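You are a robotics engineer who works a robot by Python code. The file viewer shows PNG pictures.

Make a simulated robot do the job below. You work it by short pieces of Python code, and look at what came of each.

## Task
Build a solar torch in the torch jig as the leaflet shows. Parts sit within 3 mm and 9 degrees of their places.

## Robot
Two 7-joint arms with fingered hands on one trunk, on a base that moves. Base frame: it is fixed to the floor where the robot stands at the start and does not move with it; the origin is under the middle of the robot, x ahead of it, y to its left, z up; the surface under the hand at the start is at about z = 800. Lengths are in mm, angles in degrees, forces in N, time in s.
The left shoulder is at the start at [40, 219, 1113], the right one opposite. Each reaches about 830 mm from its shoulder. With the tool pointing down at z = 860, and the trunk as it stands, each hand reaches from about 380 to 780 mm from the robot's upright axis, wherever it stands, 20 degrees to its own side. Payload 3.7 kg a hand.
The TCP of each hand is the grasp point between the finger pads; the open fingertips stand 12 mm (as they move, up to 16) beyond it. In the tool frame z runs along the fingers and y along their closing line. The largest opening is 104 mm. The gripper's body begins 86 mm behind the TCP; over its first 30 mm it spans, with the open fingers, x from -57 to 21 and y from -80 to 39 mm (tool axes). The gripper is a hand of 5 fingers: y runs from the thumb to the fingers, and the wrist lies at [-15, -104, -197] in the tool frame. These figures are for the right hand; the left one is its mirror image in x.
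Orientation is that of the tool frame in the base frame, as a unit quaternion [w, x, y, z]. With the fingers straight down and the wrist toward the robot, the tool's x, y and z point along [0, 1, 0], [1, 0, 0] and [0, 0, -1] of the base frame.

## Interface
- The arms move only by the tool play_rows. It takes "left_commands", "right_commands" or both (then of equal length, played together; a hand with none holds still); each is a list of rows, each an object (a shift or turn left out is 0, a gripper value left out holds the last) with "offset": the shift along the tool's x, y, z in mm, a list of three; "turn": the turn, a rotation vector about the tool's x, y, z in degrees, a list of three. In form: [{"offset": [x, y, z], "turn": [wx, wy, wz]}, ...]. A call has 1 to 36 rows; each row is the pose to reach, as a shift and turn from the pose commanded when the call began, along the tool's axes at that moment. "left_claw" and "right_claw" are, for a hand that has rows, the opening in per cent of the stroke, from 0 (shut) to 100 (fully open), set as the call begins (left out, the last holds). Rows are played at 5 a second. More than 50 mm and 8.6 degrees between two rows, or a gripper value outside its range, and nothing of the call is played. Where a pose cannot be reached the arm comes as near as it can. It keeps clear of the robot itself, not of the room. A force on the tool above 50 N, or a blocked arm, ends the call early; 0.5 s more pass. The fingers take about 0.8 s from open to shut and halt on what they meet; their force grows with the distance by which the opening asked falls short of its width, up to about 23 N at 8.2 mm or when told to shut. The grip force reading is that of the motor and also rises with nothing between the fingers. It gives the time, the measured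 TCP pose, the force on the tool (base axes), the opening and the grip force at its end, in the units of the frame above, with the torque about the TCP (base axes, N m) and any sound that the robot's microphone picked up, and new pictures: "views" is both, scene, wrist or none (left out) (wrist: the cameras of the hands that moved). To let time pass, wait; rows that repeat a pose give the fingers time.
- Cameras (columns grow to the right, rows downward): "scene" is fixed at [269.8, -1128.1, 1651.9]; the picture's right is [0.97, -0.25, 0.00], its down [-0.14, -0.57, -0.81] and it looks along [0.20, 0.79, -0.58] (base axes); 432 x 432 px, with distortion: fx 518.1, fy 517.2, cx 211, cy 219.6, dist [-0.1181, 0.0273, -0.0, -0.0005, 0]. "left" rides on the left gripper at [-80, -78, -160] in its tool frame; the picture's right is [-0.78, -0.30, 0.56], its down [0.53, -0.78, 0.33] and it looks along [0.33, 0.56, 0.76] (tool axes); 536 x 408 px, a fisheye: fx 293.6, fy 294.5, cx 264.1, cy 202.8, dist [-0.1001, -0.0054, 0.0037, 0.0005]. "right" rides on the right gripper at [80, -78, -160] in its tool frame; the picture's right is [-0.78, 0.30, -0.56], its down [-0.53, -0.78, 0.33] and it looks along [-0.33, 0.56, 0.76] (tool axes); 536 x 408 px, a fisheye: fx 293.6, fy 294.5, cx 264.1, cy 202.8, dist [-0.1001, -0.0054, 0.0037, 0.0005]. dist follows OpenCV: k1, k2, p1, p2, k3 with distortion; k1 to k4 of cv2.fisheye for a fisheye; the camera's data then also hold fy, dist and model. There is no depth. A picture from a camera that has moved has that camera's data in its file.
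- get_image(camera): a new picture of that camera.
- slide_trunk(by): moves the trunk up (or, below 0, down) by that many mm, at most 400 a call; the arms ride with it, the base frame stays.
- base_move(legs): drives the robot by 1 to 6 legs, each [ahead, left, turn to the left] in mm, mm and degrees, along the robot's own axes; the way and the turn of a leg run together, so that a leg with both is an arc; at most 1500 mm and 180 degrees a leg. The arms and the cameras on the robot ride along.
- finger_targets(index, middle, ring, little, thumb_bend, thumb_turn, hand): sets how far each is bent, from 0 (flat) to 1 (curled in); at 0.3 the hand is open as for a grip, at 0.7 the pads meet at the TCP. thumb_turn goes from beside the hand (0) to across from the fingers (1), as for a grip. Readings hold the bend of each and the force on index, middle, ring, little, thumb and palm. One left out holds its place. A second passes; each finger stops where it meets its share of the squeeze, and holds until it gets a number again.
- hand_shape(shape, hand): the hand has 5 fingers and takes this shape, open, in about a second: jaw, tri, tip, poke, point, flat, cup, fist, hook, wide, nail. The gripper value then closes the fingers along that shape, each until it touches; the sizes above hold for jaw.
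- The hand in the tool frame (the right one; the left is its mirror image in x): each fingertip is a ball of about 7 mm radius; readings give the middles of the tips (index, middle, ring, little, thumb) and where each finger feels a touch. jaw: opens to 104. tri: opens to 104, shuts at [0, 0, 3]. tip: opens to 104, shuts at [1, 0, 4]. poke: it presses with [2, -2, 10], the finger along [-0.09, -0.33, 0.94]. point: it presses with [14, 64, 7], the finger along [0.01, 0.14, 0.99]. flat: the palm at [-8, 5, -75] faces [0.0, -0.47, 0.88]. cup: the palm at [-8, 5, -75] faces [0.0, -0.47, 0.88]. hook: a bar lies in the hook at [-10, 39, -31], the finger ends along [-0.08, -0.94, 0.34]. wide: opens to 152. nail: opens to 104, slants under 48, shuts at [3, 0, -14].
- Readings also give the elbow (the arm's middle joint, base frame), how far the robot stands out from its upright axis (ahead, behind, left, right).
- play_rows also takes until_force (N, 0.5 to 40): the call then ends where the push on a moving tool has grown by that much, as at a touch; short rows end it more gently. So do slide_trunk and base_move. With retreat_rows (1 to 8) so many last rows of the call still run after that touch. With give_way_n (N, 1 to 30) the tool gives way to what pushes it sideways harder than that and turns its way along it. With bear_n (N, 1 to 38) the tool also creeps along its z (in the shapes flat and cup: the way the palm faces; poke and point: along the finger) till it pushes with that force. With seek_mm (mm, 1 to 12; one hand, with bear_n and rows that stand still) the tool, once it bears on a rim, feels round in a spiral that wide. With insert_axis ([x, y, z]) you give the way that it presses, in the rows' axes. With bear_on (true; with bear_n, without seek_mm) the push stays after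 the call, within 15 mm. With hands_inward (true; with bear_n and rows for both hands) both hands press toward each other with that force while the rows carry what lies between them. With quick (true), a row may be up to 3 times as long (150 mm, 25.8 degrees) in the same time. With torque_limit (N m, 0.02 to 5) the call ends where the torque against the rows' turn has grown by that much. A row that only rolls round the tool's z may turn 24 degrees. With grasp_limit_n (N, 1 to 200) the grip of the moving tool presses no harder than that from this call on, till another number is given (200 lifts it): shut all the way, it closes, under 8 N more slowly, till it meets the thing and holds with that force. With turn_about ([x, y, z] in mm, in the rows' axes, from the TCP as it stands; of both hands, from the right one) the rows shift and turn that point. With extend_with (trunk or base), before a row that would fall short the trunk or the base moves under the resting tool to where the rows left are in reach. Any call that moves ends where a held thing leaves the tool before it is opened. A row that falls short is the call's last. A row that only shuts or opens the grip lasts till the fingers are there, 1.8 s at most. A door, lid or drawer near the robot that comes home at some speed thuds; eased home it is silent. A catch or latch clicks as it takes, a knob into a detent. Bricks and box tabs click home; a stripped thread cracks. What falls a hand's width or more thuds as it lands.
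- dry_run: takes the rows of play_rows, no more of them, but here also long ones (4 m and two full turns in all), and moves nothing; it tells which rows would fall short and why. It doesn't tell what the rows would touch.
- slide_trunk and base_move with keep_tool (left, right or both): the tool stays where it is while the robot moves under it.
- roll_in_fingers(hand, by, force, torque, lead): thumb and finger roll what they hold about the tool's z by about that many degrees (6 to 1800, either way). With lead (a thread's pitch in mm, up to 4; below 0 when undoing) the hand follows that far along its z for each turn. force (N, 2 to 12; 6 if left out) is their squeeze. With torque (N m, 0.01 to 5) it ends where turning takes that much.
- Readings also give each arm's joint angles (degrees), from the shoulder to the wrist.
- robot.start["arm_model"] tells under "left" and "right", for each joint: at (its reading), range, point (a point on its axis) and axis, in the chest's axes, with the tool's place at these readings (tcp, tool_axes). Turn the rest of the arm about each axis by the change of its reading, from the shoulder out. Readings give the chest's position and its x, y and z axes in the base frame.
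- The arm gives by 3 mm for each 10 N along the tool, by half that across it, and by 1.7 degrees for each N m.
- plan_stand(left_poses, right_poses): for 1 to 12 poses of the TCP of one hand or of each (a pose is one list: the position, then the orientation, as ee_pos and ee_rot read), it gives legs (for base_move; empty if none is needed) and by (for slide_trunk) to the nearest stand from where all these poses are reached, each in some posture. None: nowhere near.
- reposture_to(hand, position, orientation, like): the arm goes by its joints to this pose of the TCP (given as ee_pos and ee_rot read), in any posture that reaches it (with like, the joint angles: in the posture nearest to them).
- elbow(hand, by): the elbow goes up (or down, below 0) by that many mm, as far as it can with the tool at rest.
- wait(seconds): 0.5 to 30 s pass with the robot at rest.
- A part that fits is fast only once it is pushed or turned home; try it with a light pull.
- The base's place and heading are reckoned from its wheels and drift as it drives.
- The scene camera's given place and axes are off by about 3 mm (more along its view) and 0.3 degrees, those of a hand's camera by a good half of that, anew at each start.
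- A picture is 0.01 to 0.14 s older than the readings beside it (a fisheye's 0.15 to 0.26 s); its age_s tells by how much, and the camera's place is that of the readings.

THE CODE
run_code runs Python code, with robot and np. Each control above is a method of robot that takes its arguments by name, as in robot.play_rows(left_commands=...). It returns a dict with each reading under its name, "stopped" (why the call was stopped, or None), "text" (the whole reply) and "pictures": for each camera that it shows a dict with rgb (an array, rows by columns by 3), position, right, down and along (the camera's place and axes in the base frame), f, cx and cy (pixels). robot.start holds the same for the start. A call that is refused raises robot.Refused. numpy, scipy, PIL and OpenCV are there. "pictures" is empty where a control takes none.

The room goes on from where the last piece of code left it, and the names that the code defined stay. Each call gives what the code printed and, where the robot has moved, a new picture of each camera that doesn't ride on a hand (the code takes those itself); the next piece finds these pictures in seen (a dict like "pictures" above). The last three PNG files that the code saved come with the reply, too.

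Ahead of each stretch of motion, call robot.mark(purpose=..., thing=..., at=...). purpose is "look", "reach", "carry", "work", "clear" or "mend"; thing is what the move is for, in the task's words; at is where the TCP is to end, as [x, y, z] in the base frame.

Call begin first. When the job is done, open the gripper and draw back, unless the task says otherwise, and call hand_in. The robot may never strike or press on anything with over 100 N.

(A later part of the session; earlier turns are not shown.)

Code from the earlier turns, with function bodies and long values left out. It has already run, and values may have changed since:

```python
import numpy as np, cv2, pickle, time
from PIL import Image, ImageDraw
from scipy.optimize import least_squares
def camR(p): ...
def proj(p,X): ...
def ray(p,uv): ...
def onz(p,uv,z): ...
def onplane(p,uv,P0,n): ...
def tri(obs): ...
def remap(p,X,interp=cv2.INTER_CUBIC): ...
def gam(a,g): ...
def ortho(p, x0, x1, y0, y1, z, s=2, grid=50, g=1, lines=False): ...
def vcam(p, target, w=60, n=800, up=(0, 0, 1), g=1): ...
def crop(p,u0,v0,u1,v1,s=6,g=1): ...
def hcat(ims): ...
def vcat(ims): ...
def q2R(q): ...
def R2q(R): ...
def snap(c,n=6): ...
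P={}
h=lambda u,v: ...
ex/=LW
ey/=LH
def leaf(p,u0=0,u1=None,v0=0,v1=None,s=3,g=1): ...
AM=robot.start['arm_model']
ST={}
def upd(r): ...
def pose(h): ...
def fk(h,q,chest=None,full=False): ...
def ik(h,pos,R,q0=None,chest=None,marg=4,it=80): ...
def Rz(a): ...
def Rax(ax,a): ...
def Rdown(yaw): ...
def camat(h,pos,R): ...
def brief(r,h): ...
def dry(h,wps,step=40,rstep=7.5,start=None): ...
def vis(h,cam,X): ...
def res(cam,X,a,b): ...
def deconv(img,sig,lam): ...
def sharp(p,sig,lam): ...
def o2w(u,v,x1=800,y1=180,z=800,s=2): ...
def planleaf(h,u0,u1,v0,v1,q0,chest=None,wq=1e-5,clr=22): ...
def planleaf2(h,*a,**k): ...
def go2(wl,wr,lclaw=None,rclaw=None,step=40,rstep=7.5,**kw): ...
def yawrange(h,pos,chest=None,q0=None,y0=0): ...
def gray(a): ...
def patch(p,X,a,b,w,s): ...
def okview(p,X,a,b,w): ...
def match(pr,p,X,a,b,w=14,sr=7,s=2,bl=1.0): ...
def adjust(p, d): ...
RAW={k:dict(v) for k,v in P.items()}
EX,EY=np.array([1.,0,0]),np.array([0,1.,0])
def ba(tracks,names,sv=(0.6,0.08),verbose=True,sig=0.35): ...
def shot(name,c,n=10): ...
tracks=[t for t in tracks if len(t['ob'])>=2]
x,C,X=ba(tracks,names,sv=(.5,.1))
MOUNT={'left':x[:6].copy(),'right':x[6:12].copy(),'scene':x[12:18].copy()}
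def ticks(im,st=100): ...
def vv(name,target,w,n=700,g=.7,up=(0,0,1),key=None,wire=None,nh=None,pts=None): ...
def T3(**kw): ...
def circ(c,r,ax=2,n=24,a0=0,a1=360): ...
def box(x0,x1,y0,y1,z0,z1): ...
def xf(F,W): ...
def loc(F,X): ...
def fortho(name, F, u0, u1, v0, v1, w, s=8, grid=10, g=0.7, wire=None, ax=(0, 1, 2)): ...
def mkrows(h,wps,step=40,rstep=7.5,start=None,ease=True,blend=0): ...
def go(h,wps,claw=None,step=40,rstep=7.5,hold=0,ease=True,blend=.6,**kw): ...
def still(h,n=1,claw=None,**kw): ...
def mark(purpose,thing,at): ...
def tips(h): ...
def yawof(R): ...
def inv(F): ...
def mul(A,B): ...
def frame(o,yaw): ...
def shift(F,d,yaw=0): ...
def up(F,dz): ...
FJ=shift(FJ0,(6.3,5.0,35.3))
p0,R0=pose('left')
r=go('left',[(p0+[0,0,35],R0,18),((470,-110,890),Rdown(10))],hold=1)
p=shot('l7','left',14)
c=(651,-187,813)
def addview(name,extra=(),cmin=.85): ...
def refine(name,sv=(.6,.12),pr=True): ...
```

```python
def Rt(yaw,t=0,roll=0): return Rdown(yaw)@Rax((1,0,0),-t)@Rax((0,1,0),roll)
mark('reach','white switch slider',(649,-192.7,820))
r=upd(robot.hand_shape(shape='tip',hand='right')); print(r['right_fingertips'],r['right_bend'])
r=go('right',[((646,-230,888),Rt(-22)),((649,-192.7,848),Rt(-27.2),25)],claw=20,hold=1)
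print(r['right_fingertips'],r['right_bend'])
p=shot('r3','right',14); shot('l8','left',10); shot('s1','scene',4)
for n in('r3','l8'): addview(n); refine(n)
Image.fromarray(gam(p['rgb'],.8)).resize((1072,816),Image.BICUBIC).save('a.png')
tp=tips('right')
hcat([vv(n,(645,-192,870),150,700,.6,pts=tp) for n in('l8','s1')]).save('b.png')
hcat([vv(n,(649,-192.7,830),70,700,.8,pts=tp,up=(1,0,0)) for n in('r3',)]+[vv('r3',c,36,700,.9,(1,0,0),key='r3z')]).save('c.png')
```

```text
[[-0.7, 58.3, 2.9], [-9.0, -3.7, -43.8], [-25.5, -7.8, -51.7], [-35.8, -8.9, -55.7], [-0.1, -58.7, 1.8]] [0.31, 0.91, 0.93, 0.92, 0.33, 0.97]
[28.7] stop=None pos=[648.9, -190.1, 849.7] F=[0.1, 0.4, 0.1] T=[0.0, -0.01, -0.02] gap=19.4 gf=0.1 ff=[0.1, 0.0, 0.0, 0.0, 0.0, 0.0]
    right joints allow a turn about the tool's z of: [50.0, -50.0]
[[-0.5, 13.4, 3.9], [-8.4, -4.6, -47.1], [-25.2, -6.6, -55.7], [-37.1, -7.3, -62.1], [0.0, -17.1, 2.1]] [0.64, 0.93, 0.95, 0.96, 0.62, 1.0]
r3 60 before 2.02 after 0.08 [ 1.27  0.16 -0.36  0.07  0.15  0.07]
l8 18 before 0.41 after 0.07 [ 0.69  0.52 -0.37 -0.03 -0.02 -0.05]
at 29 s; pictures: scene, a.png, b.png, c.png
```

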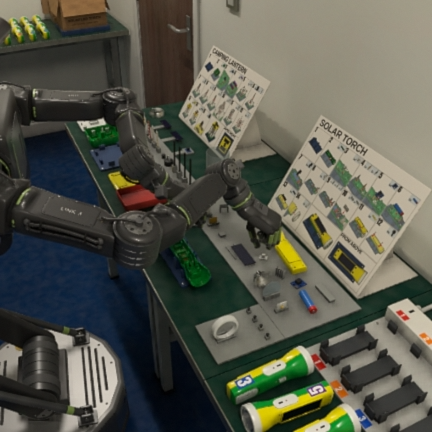

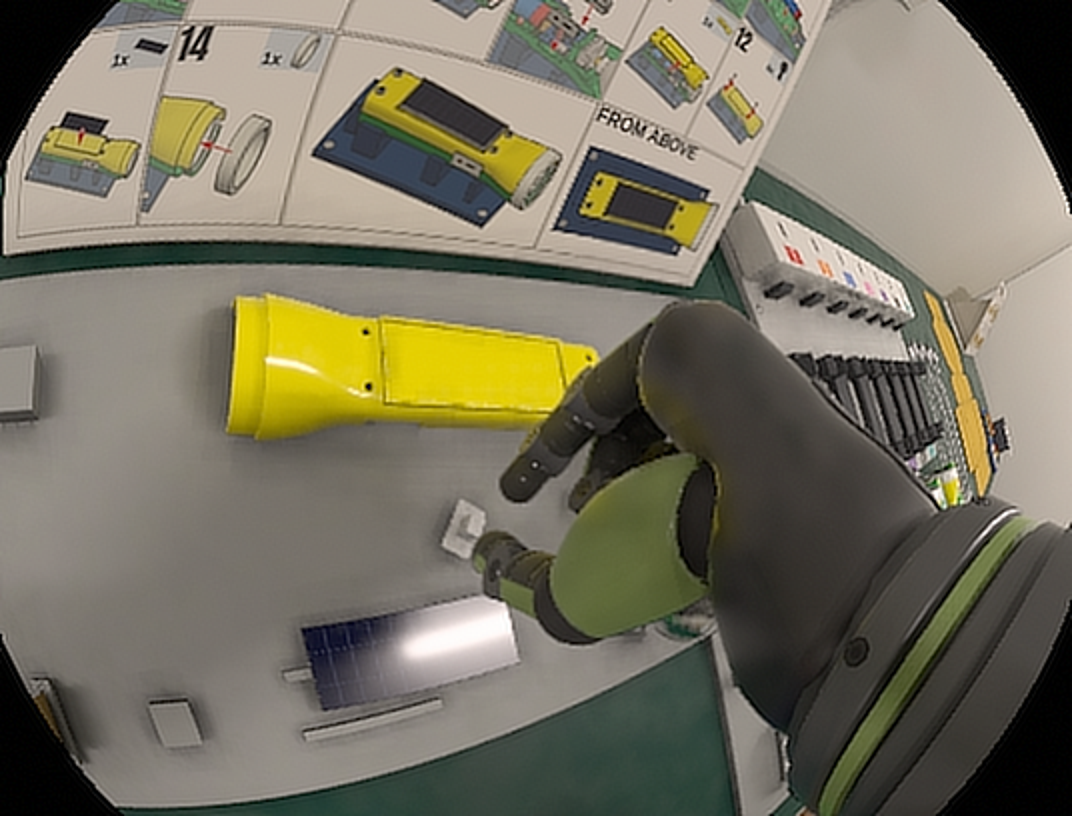

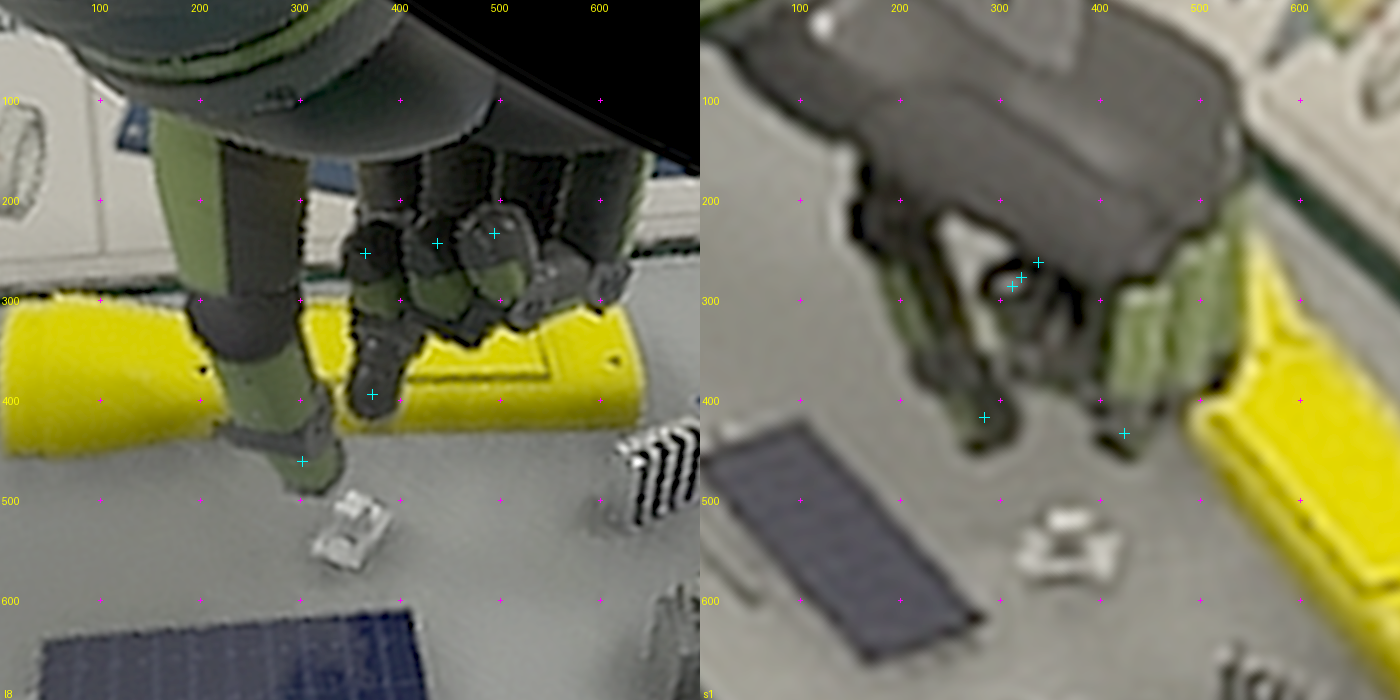

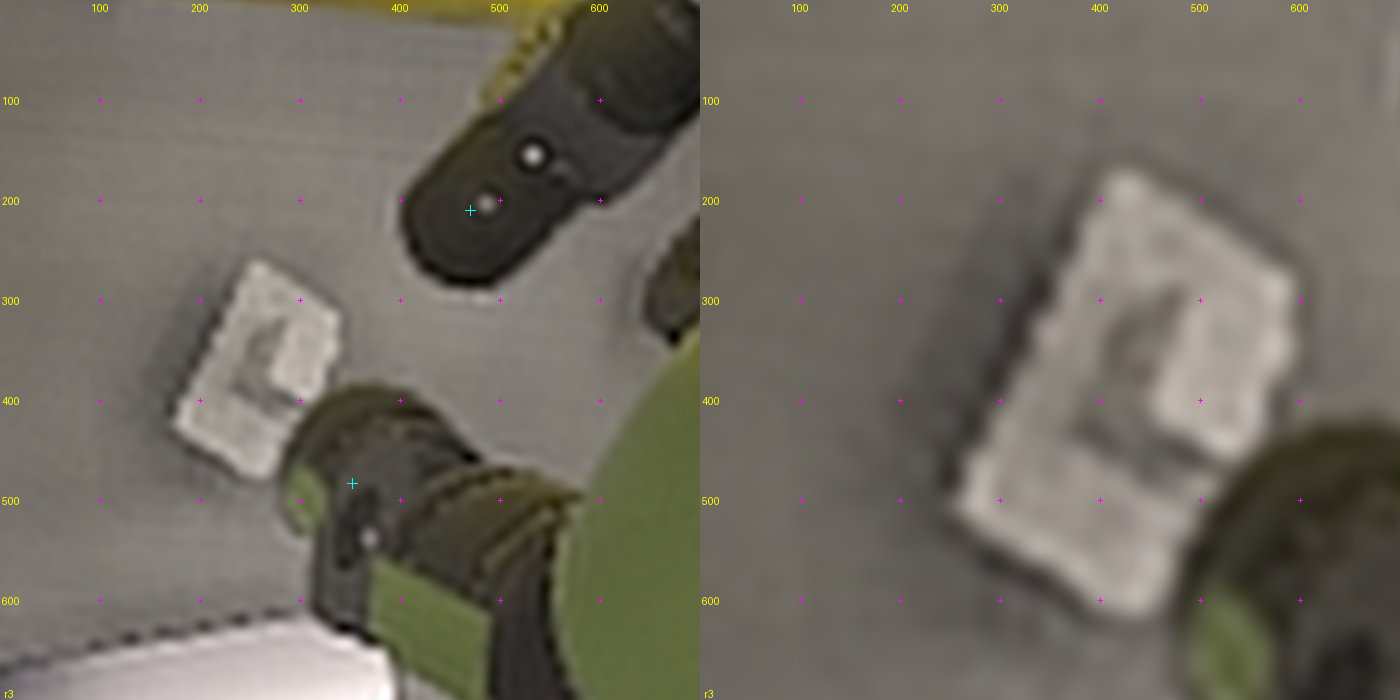

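```python
def truepose(name):
    # tool pose in the map, from the registered camera
    p=P[name]; h=p['cam']; b=adjust(RAW[name],MOUNT[h]); st=p['st']
    Fc=lambda c:(c['position'],camR(c).T)
    T=(np.array(st[h+'_ee_pos'],float),q2R(st[h+'_ee_rot']))
    return mul(mul(Fc(p),inv(Fc(b))),T)
T=truepose('r3'); print(T[0],pose('right')[0])
Tf=mul(T,(np.zeros(3),np.array([[0,0,1],[1,0,0],[0,-1,0.]]).T.T))
Tf=mul(T,(np.zeros(3),np.stack([[0,1,0],[0,0,-1],[-1,0,0]],1).astype(float)))
hcat([fortho(n,Tf,-60,60,-20,80,0,6,g=.6) for n in('r3','s1')]).save('a.png')
FS=frame((648.6,-192.8,813.3),-27.2)
def Wsl(F): return xf(F,box(-10.4,10.4,-5.9,5.9,0,0)+box(-3.5,3.5,-3,3,0,8.4))
hcat([vv(n,(649,-192.7,815),34,350,.9,(1,0,0) if n[0]=='r' else (0,0,1),wire=Wsl(FS)) for n in('r2','r3','l4','l7')]).save('b.png')
```

```text
[ 648.73 -191.33  850.93] [ 648.9 -190.1  849.7]
at 29 s; pictures: a.png, b.png
```

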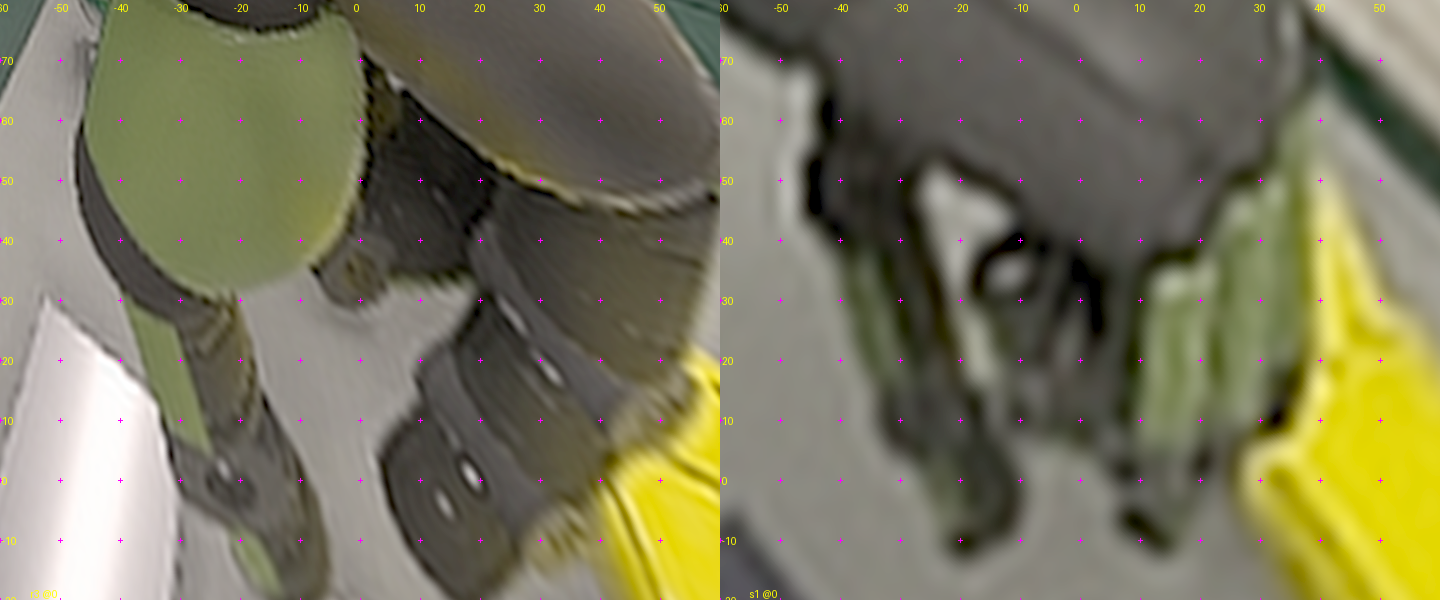

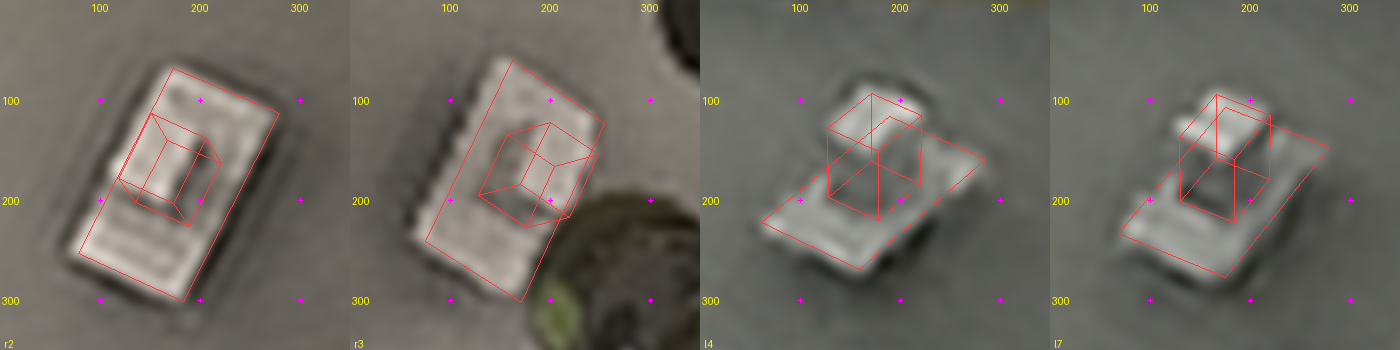

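```python
FS=frame((648.4,-192.4,813.3),-27.5)
def look(name,h,n=10,pr=True):
    shot(name,h,n); k=addview(name); refine(name,pr=pr)
    T=truepose(name); BIAS[h]=T[0]-pose(h)[0]
    if pr: print('  true',T[0],'bias',BIAS[h],'yaw %.1f'%yawof(T[1]))
    return T
BIAS={'left':np.zeros(3),'right':truepose('r3')[0]-pose('right')[0]}
def midtip(h):
    t=np.array(ST[h+'_fingertips']); return (t[0]+t[4])/2
Rg=Rt(-27.5,5); mid=midtip('right')
gp=xf(FS,(0,0,7.1))-Rg@mid-BIAS['right']; print(gp)
r=go('right',[(gp+[0,0,9],Rg)],step=12,hold=1,claw=16)
T=look('r4','right'); shot('l9','left',8); addview('l9'); refine('l9')
tp=xf(T,np.array(ST['right_fingertips'])[[0,4]]); print(loc(FS,tp),ST['right_fingertips'])
def ballw(name,c,r):
    a=c-P[name]['position']; a/=np.linalg.norm(a); u=np.cross(a,[0.1,0.2,1]); u/=np.linalg.norm(u); v=np.cross(a,u)
    t=np.linspace(0,2*np.pi,33); return (c+r*(np.cos(t)[:,None]*u+np.sin(t)[:,None]*v),(0,255,255))
hcat([vv(n,(649,-192.7,822),56,700,.7,(1,0,0) if n[0]=='r' else (0,0,1),wire=Wsl(FS)+[ballw(n,c,7) for c in tp]) for n in('r4','l9')]).save('a.png')
```

```text
[ 650.09 -191.68  822.32]
[29.5] stop=None pos=[649.6, -192.2, 831.2] F=[0.0, -0.3, 0.4] T=[-0.01, 0.01, -0.02] gap=14.6 gf=0.1 ff=[0.0, 0.0, 0.1, 0.0, 0.0, 0.0]
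    right joints allow a turn about the tool's z of: [60.0, -50.0]
r4 59 before 0.89 after 0.11 [ 1.76 -0.47  0.14 -0.09 -0.21  0.1 ]
  true [ 649.64 -193.04  831.8 ] bias [ 0.04 -0.84  0.6 ] yaw -27.5
l9 2 before 0.72 after 0.15 [ 0.27  0.19  0.03 -0.04  0.03  0.05]
[[ 15.07  -0.48  15.73]
 [-14.55  -0.59  13.55]] [[-0.5, 13.4, 3.9], [-8.4, -4.6, -47.1], [-25.7, -7.0, -55.3], [-35.8, -8.0, -60.9], [-0.6, -16.3, 3.6]]
at 30 s; pictures: scene, a.png
```

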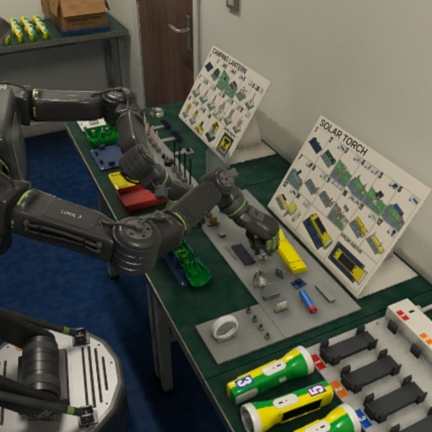

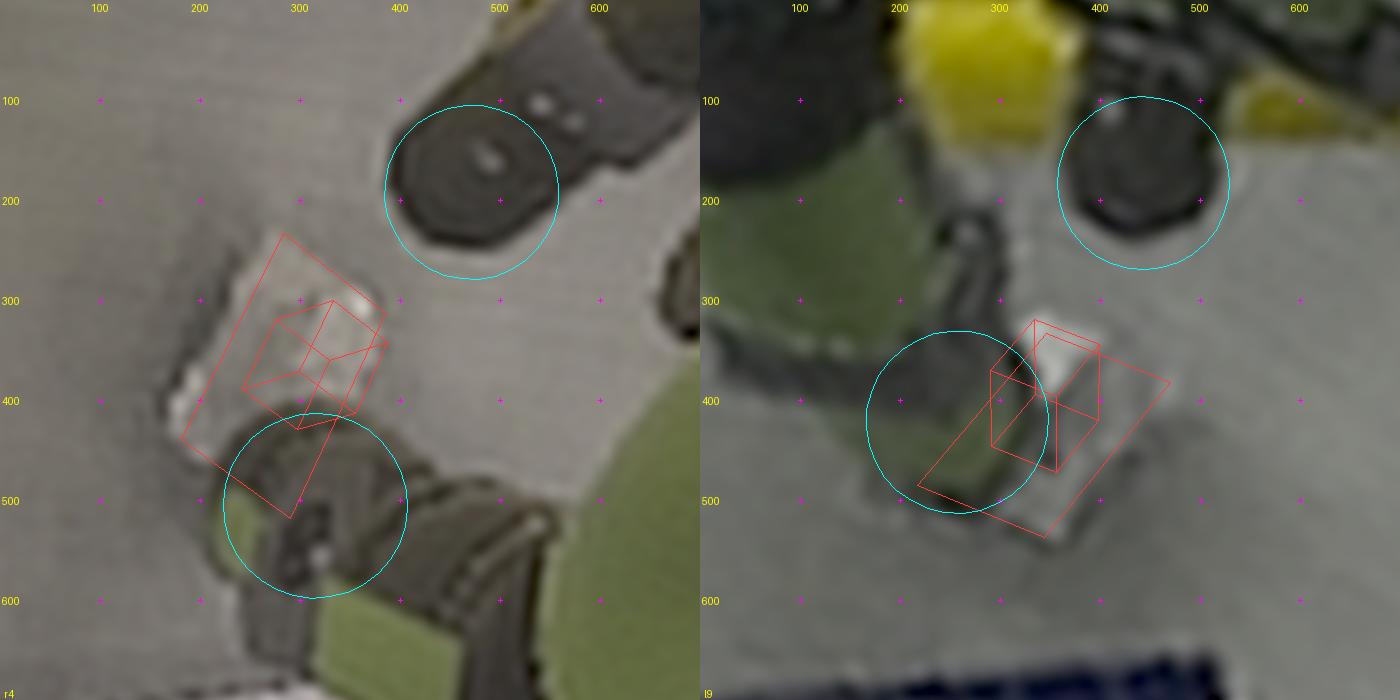

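```python
Rg=Rt(-27.5,2); mid=np.array([-.5,-1.5,3.3])
gp=xf(FS,(0,0.3,6.9))-Rg@mid-BIAS['right']; print(gp)
r=go('right',[(gp,Rg)],step=4,until_force=1.5,ease=False)
r=still('right',1,claw=0,grasp_limit_n=5); print(r.get('right_touch'))
T=look('r5','right'); shot('l9','left',8); addview('l9'); refine('l9')
tp=xf(T,np.array(ST['right_fingertips'])[[0,4]]); print(loc(FS,tp))
hcat([vv(n,(649,-192.7,818),56,700,.7,(1,0,0) if n[0]=='r' else (0,0,1),wire=Wsl(FS)+[ballw(n,c,6.5) for c in tp]) for n in('r5','l9')]).save('a.png')
```

```text
[ 649.96 -191.49  822.95]
[30.5] stop=None pos=[651.0, -191.5, 821.7] F=[-0.2, 0.3, -0.7] T=[0.01, 0.02, 0.0] gap=14.7 gf=0.1 ff=[0.1, 0.0, 0.1, 0.0, 0.0, 0.1]
    right joints allow a turn about the tool's z of: [50.0, -50.0]
[31.4] stop=None pos=[650.4, -191.3, 822.9] F=[-0.7, -1.0, -0.5] T=[-0.01, 0.0, -0.01] gap=8.5 gf=4.9 ff=[4.1, 0.0, 0.0, 0.0, 4.2, 0.1]
    right joints allow a turn about the tool's z of: [50.0, -50.0]
   tips [[1.5, 9.3, 2.9], [-8.7, -3.1, -49.3], [-24.9, -7.1, -58.4], [-35.6, -8.6, -63.9], [-0.5, -9.4, 1.9]]
[[1.2, 4.6, 4.2], None, None, None, [0.8, -5.3, 3.6]]
r5 48 before 0.18 after 0.07 [-0.14  0.26 -0.21  0.02  0.   -0.03]
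  true [ 650.16 -191.12  822.91] bias [-0.24  0.18  0.01] yaw -27.7
l9 4 before 1.04 after 0.27 [ 0.28  0.47  0.04 -0.15  0.   -0.09]
[[10.36  3.43  7.04]
 [-8.36  1.49  7.39]]
at 31 s; pictures: scene, a.png
```

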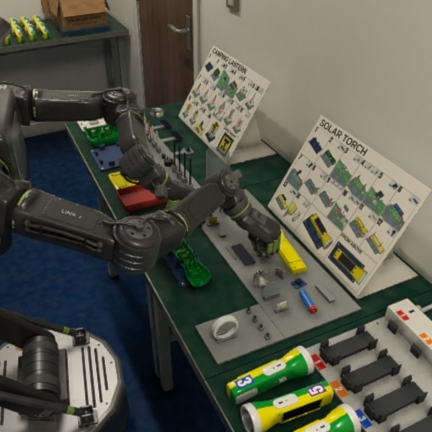

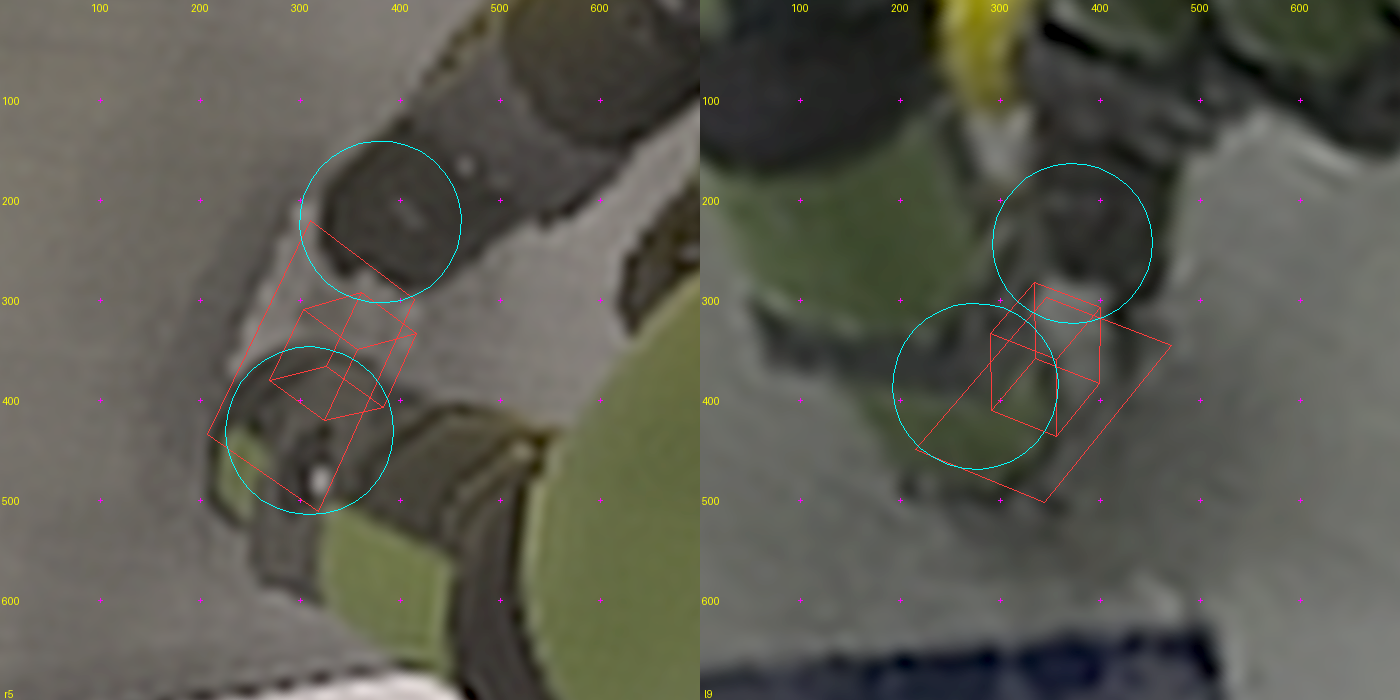

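```python
HS=mul(inv(T),FS)
mark('carry','white switch slider',xf(FJ,(100.5,0,-3)))
p0,R0=pose('right')
r=go('right',[(p0+[0,0,16],R0,10),(p0+[-42,20,42],Rt(-42,2),25)],hold=1); print(r['right_fingertips'],r.get('right_touch'))
T=look('r6','right',20); shot('l10','left',14); addview('l10'); refine('l10')
F=mul(T,HS)
hcat([vv(n,F[0],50,700,.7,(1,0,0) if n[0]=='r' else (0,0,1),wire=Wsl(F)) for n in('r6','l10')]).save('a.png')
hcat([vv(n,F[0],50,700,.7,(1,0,0) if n[0]=='r' else (0,0,1)) for n in('r6','l10')]).save('b.png')
```

```text
[33.1] stop=None pos=[608.3, -170.2, 862.0] F=[0.1, 0.3, 0.0] T=[0.01, 0.01, 0.01] gap=5.2 gf=5.0 ff=[4.3, 0.1, 0.0, 0.1, 4.3, 0.0]
    right joints allow a turn about the tool's z of: [50.0, -70.0]
[[0.4, 8.8, 4.0], [-8.8, -1.7, -57.2], [-24.5, -4.7, -64.4], [-36.5, -5.8, -69.5], [0.3, -10.1, 3.3]] [[0.0, 4.4, 4.5], None, None, None, [0.8, -3.1, 2.6]]
r6 45 before 1.58 after 0.11 [ 0.41 -0.95  0.5   0.12  0.13  0.09]
  true [ 609.44 -171.32  862.51] bias [ 1.14 -1.12  0.51] yaw -41.9
l10 3 before 0.68 after 0.30 [ 0.7   0.42 -0.11 -0.06 -0.   -0.07]
at 33 s; pictures: scene, a.png, b.png
```

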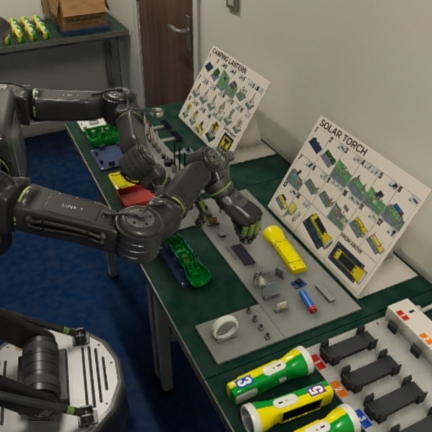

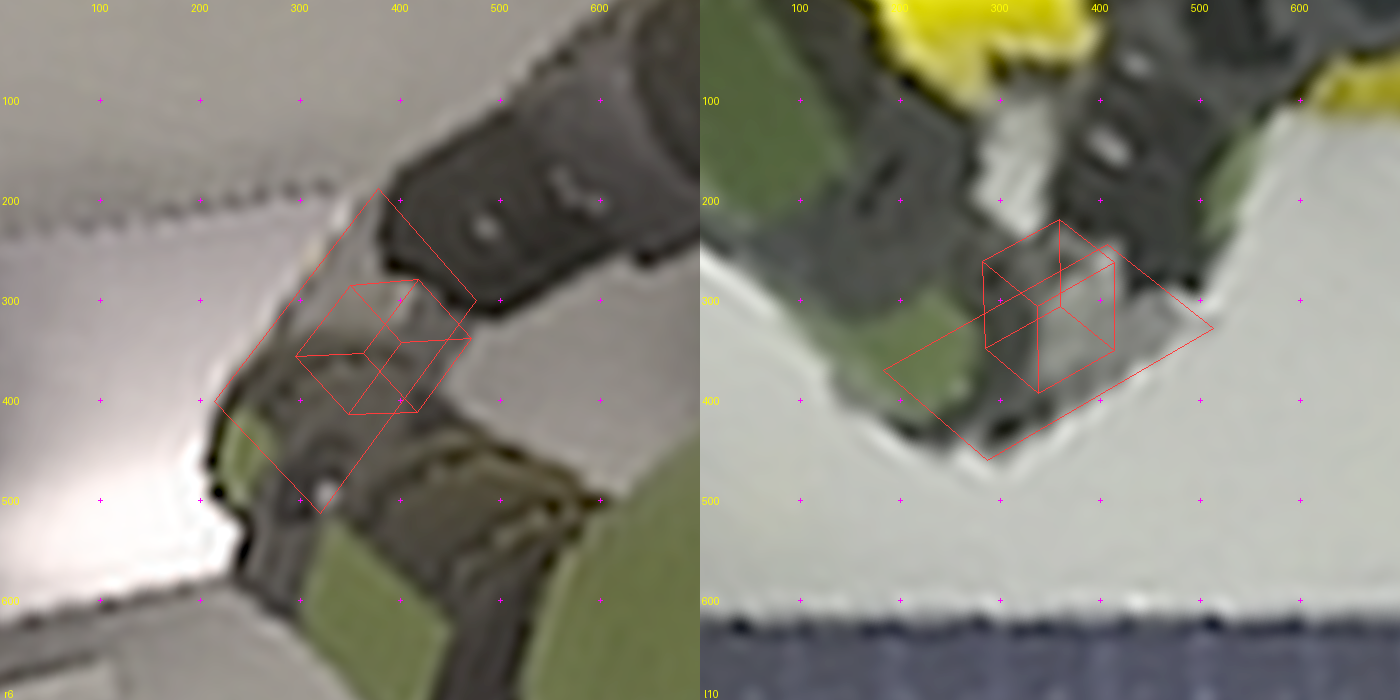

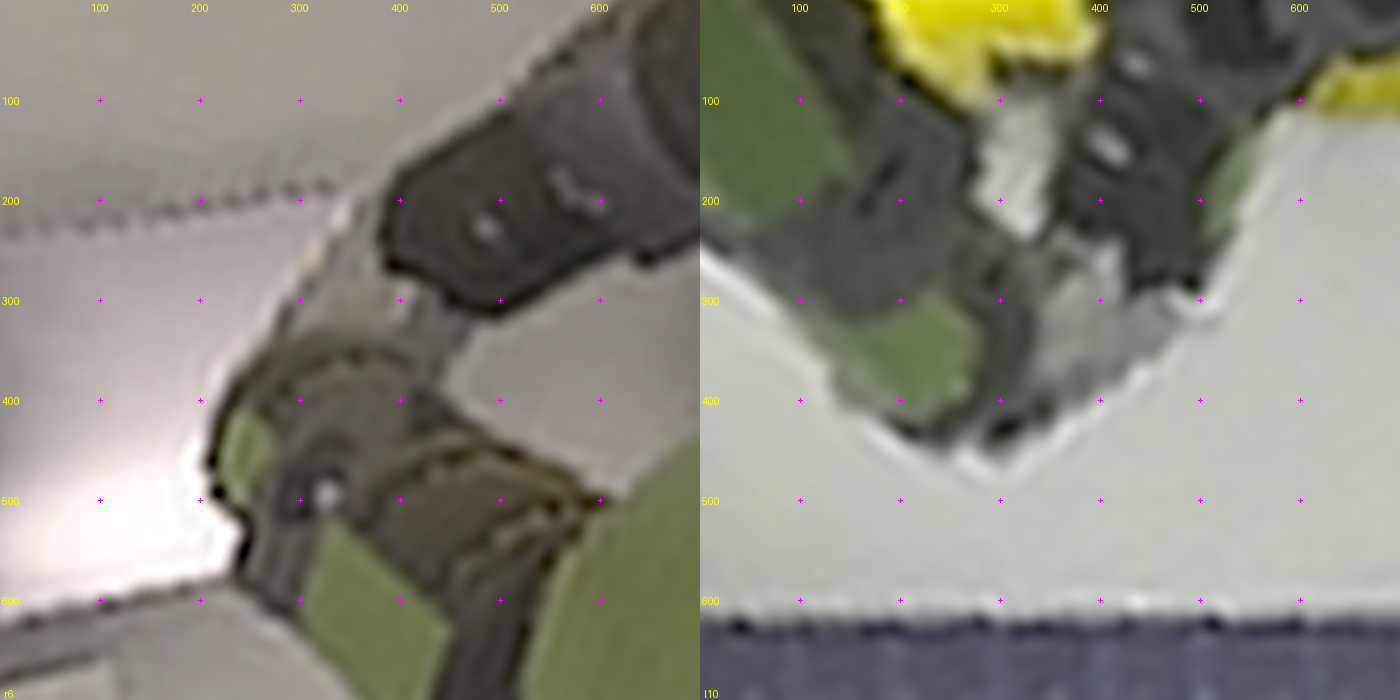

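```python
rng=np.random.default_rng(0)
def margin(h,q):
    rg=np.array(AM[h]['range']); return np.minimum(q-rg[:,0],rg[:,1]-q)
def ikall(h,pos,R,n=40,chest=None,show=3,marg=3):
    rg=np.array(AM[h]['range']); out=[]
    for i in range(n):
        q0=np.array(robot.start[h+'_joint angles'])+rng.normal(0,[20,25,35,25,70,50,110])
        q,e=ik(h,np.array(pos,float),R,q0,chest,marg=marg,it=70)
        if e<1: out.append((margin(h,q).min(),q))
    out.sort(key=lambda o:-o[0]); keep=[]
    for m_,q in out:
        if all(abs(q-k[1]).max()>70 for k in keep): keep.append((m_,q))
    return [(round(m_),np.round(q).astype(int).tolist()) for m_,q in keep[:show]]
for hnd in('left','right'):
    for yaw in(-80,100):
        for nm,pos in[('cont+',(568,-15,828)),('cont-',(558,25,828)),('jig+',xf(FJ,(81,0,3))),('jig-',xf(FJ,(15,0,3)))]:
            print(hnd,yaw,nm,ikall(hnd,pos,Rdown(yaw),25))
vcat([hcat([vv(n,c,50,350,.7,(1,0,0) if n!='scene0' else (0,0,1)) for n in('l2','l3','right0','scene0')]) for c in[(568,-17,815),(557,25,815)]]).save('a.png')
```

```text
left -80 cont+ [(36, [78, 15, -87, 60, -76, 55, 136]), (3, [103, 3, -144, 60, 0, 36, 103])]
left -80 cont- [(36, [75, 22, -82, 67, -79, 58, 136]), (3, [105, 10, -144, 67, -1, 35, 100])]
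left -80 jig+ [(24, [71, 1, -78, 75, 74, -60, -10]), (6, [61, -3, -64, 75, -117, 70, 166]), (3, [115, -17, -144, 75, 12, 18, 115])]
left -80 jig- [(12, [48, 2, -48, 89, -126, 83, 160])]
left 100 cont+ []
left 100 cont- [(3, [80, -20, -91, 20, -120, 110, -42])]
left 100 jig+ []
left 100 jig- []
right -80 cont+ [(10, [83, -13, -100, 39, -115, 104, -49])]
right -80 cont- []
right -80 jig+ [(20, [105, 21, -123, 102, -96, 95, -22])]
right -80 jig- [(20, [104, 10, -122, 97, -90, 95, -17])]
right 100 cont+ [(34, [75, 11, -77, 45, -72, 74, 107])]
right 100 cont- [(31, [80, 8, -88, 46, -63, 67, 109])]
right 100 jig+ [(43, [90, 49, -104, 91, -54, 60, 107])]
right 100 jig- [(49, [83, 44, -95, 95, -64, 59, 121])]
at 33 s; pictures: a.png
```

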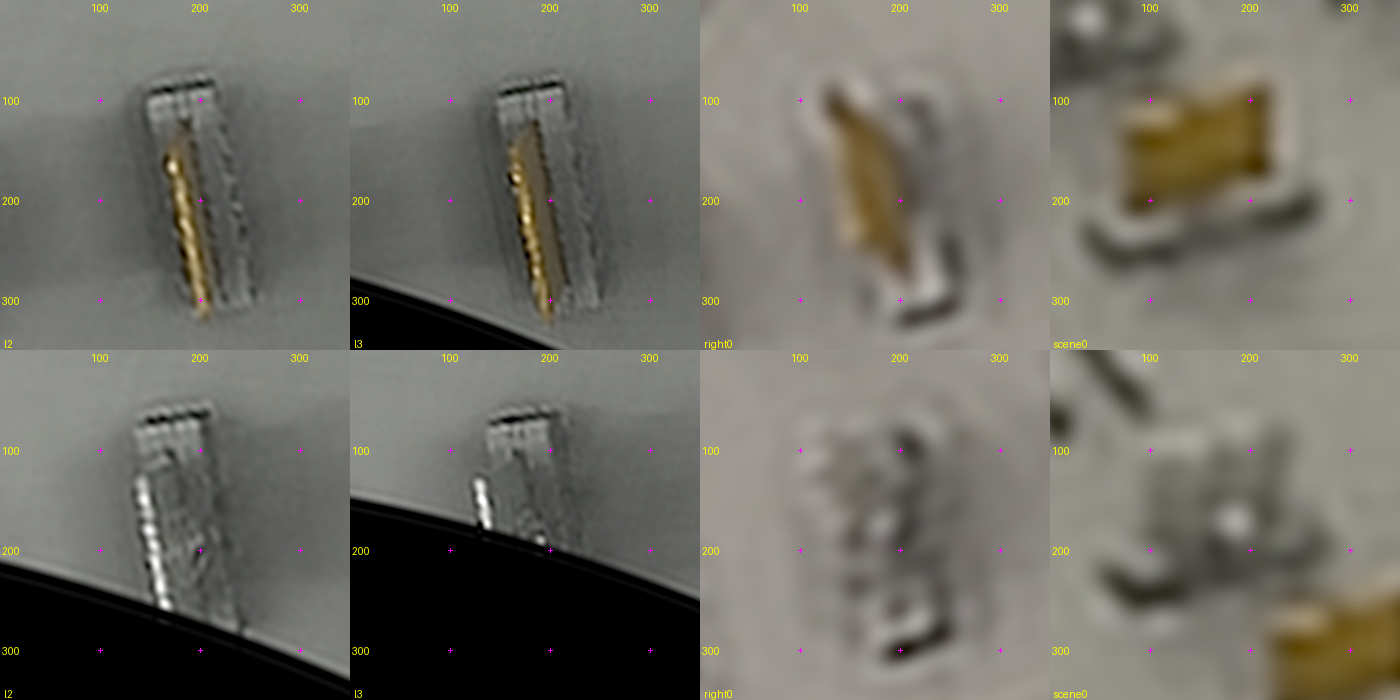

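```python
def ikbest(h,pos,R,q0,chest=None,n=8):
    best=None
    for i in range(n):
        qq=np.array(q0,float)+(rng.normal(0,[10,15,25,10,20,15,20]) if i else 0)
        q,e=ik(h,np.array(pos,float),R,qq,chest,marg=3,it=80)
        if e<1 and (best is None or margin(h,q).min()>best[0]): best=(margin(h,q).min(),q)
    return None if best is None else (round(best[0]),np.round(best[1]).astype(int).tolist())
for hnd,q0 in(('left',[80,10,-90,70,-110,50,-150]),('right',[83,-5,-100,60,-115,100,-49])):
  for roll in(-30,-15,15,30):
    R=Rt(-80,0,roll); print(hnd,roll,R[:,2],[ikbest(hnd,pos,R,q0) for pos in[(568,-15,828),(558,25,828),xf(FJ,(81,0,3)),xf(FJ,(15,0,3))]])
```

```text
left -30 [-0.49 -0.09 -0.87] [None, None, None, None]
left -15 [-0.25 -0.04 -0.97] [None, None, None, None]
left 15 [ 0.25  0.04 -0.97] [None, None, (10, [97, -2, -113, 86, -108, 34, -162]), (22, [105, 6, -123, 99, -115, 26, -150])]
left 30 [ 0.49  0.09 -0.87] [(8, [107, 9, -139, 89, -147, 11, -132]), (14, [104, 20, -133, 95, -137, 15, -152]), (21, [93, -2, -111, 94, -137, 46, -147]), (22, [92, 10, -111, 107, -142, 48, -146])]
right -30 [-0.49 -0.09 -0.87] [None, None, (5, [97, 11, -121, 72, -82, 110, -55]), (3, [95, 2, -120, 67, -78, 112, -50])]
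right -15 [-0.25 -0.04 -0.97] [None, None, (8, [97, 19, -114, 88, -92, 107, -38]), (9, [97, 9, -115, 84, -86, 106, -33])]
right 15 [ 0.25  0.04 -0.97] [(17, [91, -6, -114, 62, -108, 94, -25]), (12, [82, -11, -101, 55, -122, 103, -28]), (7, [90, 30, -107, 113, -119, 108, -11]), (16, [100, 14, -118, 109, -105, 99, 0])]
right 30 [ 0.49  0.09 -0.87] [(20, [89, -2, -114, 75, -122, 95, -7]), (15, [84, -7, -107, 69, -128, 100, -10]), (17, [100, 26, -124, 121, -125, 98, 11]), (6, [90, 18, -113, 117, -125, 109, 11])]
at 33 s; pictures: none, as the robot has not moved
```

```python
def dry(h,wps,step=40,rstep=7.5):
    rows=mkrows(h,wps,step,rstep,blend=.6)
    r=robot.dry_run(**{h+'_commands':rows}); print(len(rows),'rows:',r['text']); return r
wl=[((485,-40,905),Rt(-15,0,12)),((530,80,885),Rt(-72,0,30))]
dry('left',wl)
dry('left',wl+[((565,-15,860),Rt(-80,0,30)),((566,-15,828),Rt(-80,0,30))])
dry('left',wl+[((558,25,828),Rt(-80,0,30)),(xf(FJ,(15,0,40)),Rt(-80,0,30)),(xf(FJ,(15,0,3)),Rt(-80,0,30))])
cam=camat('left',np.array(wl[-1][0],float),wl[-1][1]); print(cam['position'],vis('left',cam,np.array([[568,-15,820],[558,25,820],xf(FJ,(15,0,0)),xf(FJ,(100,0,0))])))
```

```text
13 rows: every row is in reach
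left fingertips at the last pose, as now bent (base frame): [[535.0, 44.0, 876.0], [550.0, 49.0, 885.0], [521.0, 85.0, 944.0], [527.0, 89.0, 955.0], [520.0, 115.0, 881.0]]
17 rows: every row is in reach
left fingertips at the last pose, as now bent (base frame): [[566.0, -52.0, 819.0], [582.0, -49.0, 828.0], [558.0, -9.0, 888.0], [564.0, -6.0, 898.0], [561.0, 21.0, 824.0]]
21 rows: every row is in reach
left fingertips at the last pose, as now bent (base frame): [[444.0, -145.0, 838.0], [459.0, -142.0, 847.0], [436.0, -102.0, 907.0], [442.0, -99.0, 918.0], [439.0, -72.0, 843.0]]
[363.82 106.79 983.87] [ 32.99  46.48  11.15 -14.19]
at 33 s; pictures: scene
```

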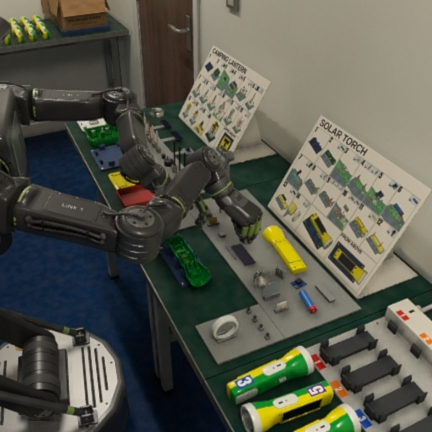

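```python
mark('reach','battery contacts',wl[-1][0])
upd(robot.hand_shape(shape='tip',hand='left'))
r=go('left',wl,claw=20)
HS=mul(HS,(np.array([0.8,0.6,0]),np.eye(3)))
FSJ=shift(FJ,(100.5,-0.3,-13.2))
tgt=mul(FSJ,inv(HS)); print(tgt[0],yawof(tgt[1]))
mark('carry','white switch slider',tgt[0])
r=go('right',[(tgt[0]+[30,5,42],Rt(-72,2)),(tgt[0]+[0,0,24],tgt[1],15)],hold=1)
T=look('r7','right',20); look('l11','left',14)
Image.fromarray(gam(P['r7']['rgb'],.7)).resize((1072,816),Image.BICUBIC).save('a.png')
Image.fromarray(gam(P['l11']['rgb'],.7)).resize((1072,816),Image.BICUBIC).save('b.png')
vcat([fortho(n,FJ,-15,175,-35,35,0,7,g=.6) for n in('r7','l7')]).save('c.png')
```

```text
[37.7] stop=None pos=[529.0, 80.2, 884.0] F=[0.6, 0.0, 0.7] T=[-0.01, -0.01, -0.02] gap=17.7 gf=0.2 ff=[0.0, 0.1, 0.0, 0.0, 0.1, 0.0]
    left joints allow a turn about the tool's z of: [10.0, -40.0]
[ 460.08 -192.16  840.71] -79.9074965533095
[39.9] stop=None pos=[459.3, -191.6, 864.1] F=[0.9, 0.4, -0.5] T=[0.01, 0.02, 0.01] gap=6.6 gf=5.5 ff=[4.5, 0.1, 0.0, 0.0, 4.6, 0.1]
    right joints allow a turn about the tool's z of: [220.0, -120.0]
r7 2 before 2.06 after 0.35 [ 1.27 -0.21  0.12  0.19  0.05 -0.11]
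  true [ 458.68 -192.9   865.07] bias [-0.62 -1.3   0.97] yaw -80.1
l11 74 before 1.20 after 0.14 [-0.6  -0.73  0.54  0.02 -0.22  0.06]
  true [530.82  79.03 885.15] bias [ 0.82 -1.17  0.95] yaw -72.1
at 40 s; pictures: scene, a.png, b.png, c.png
```

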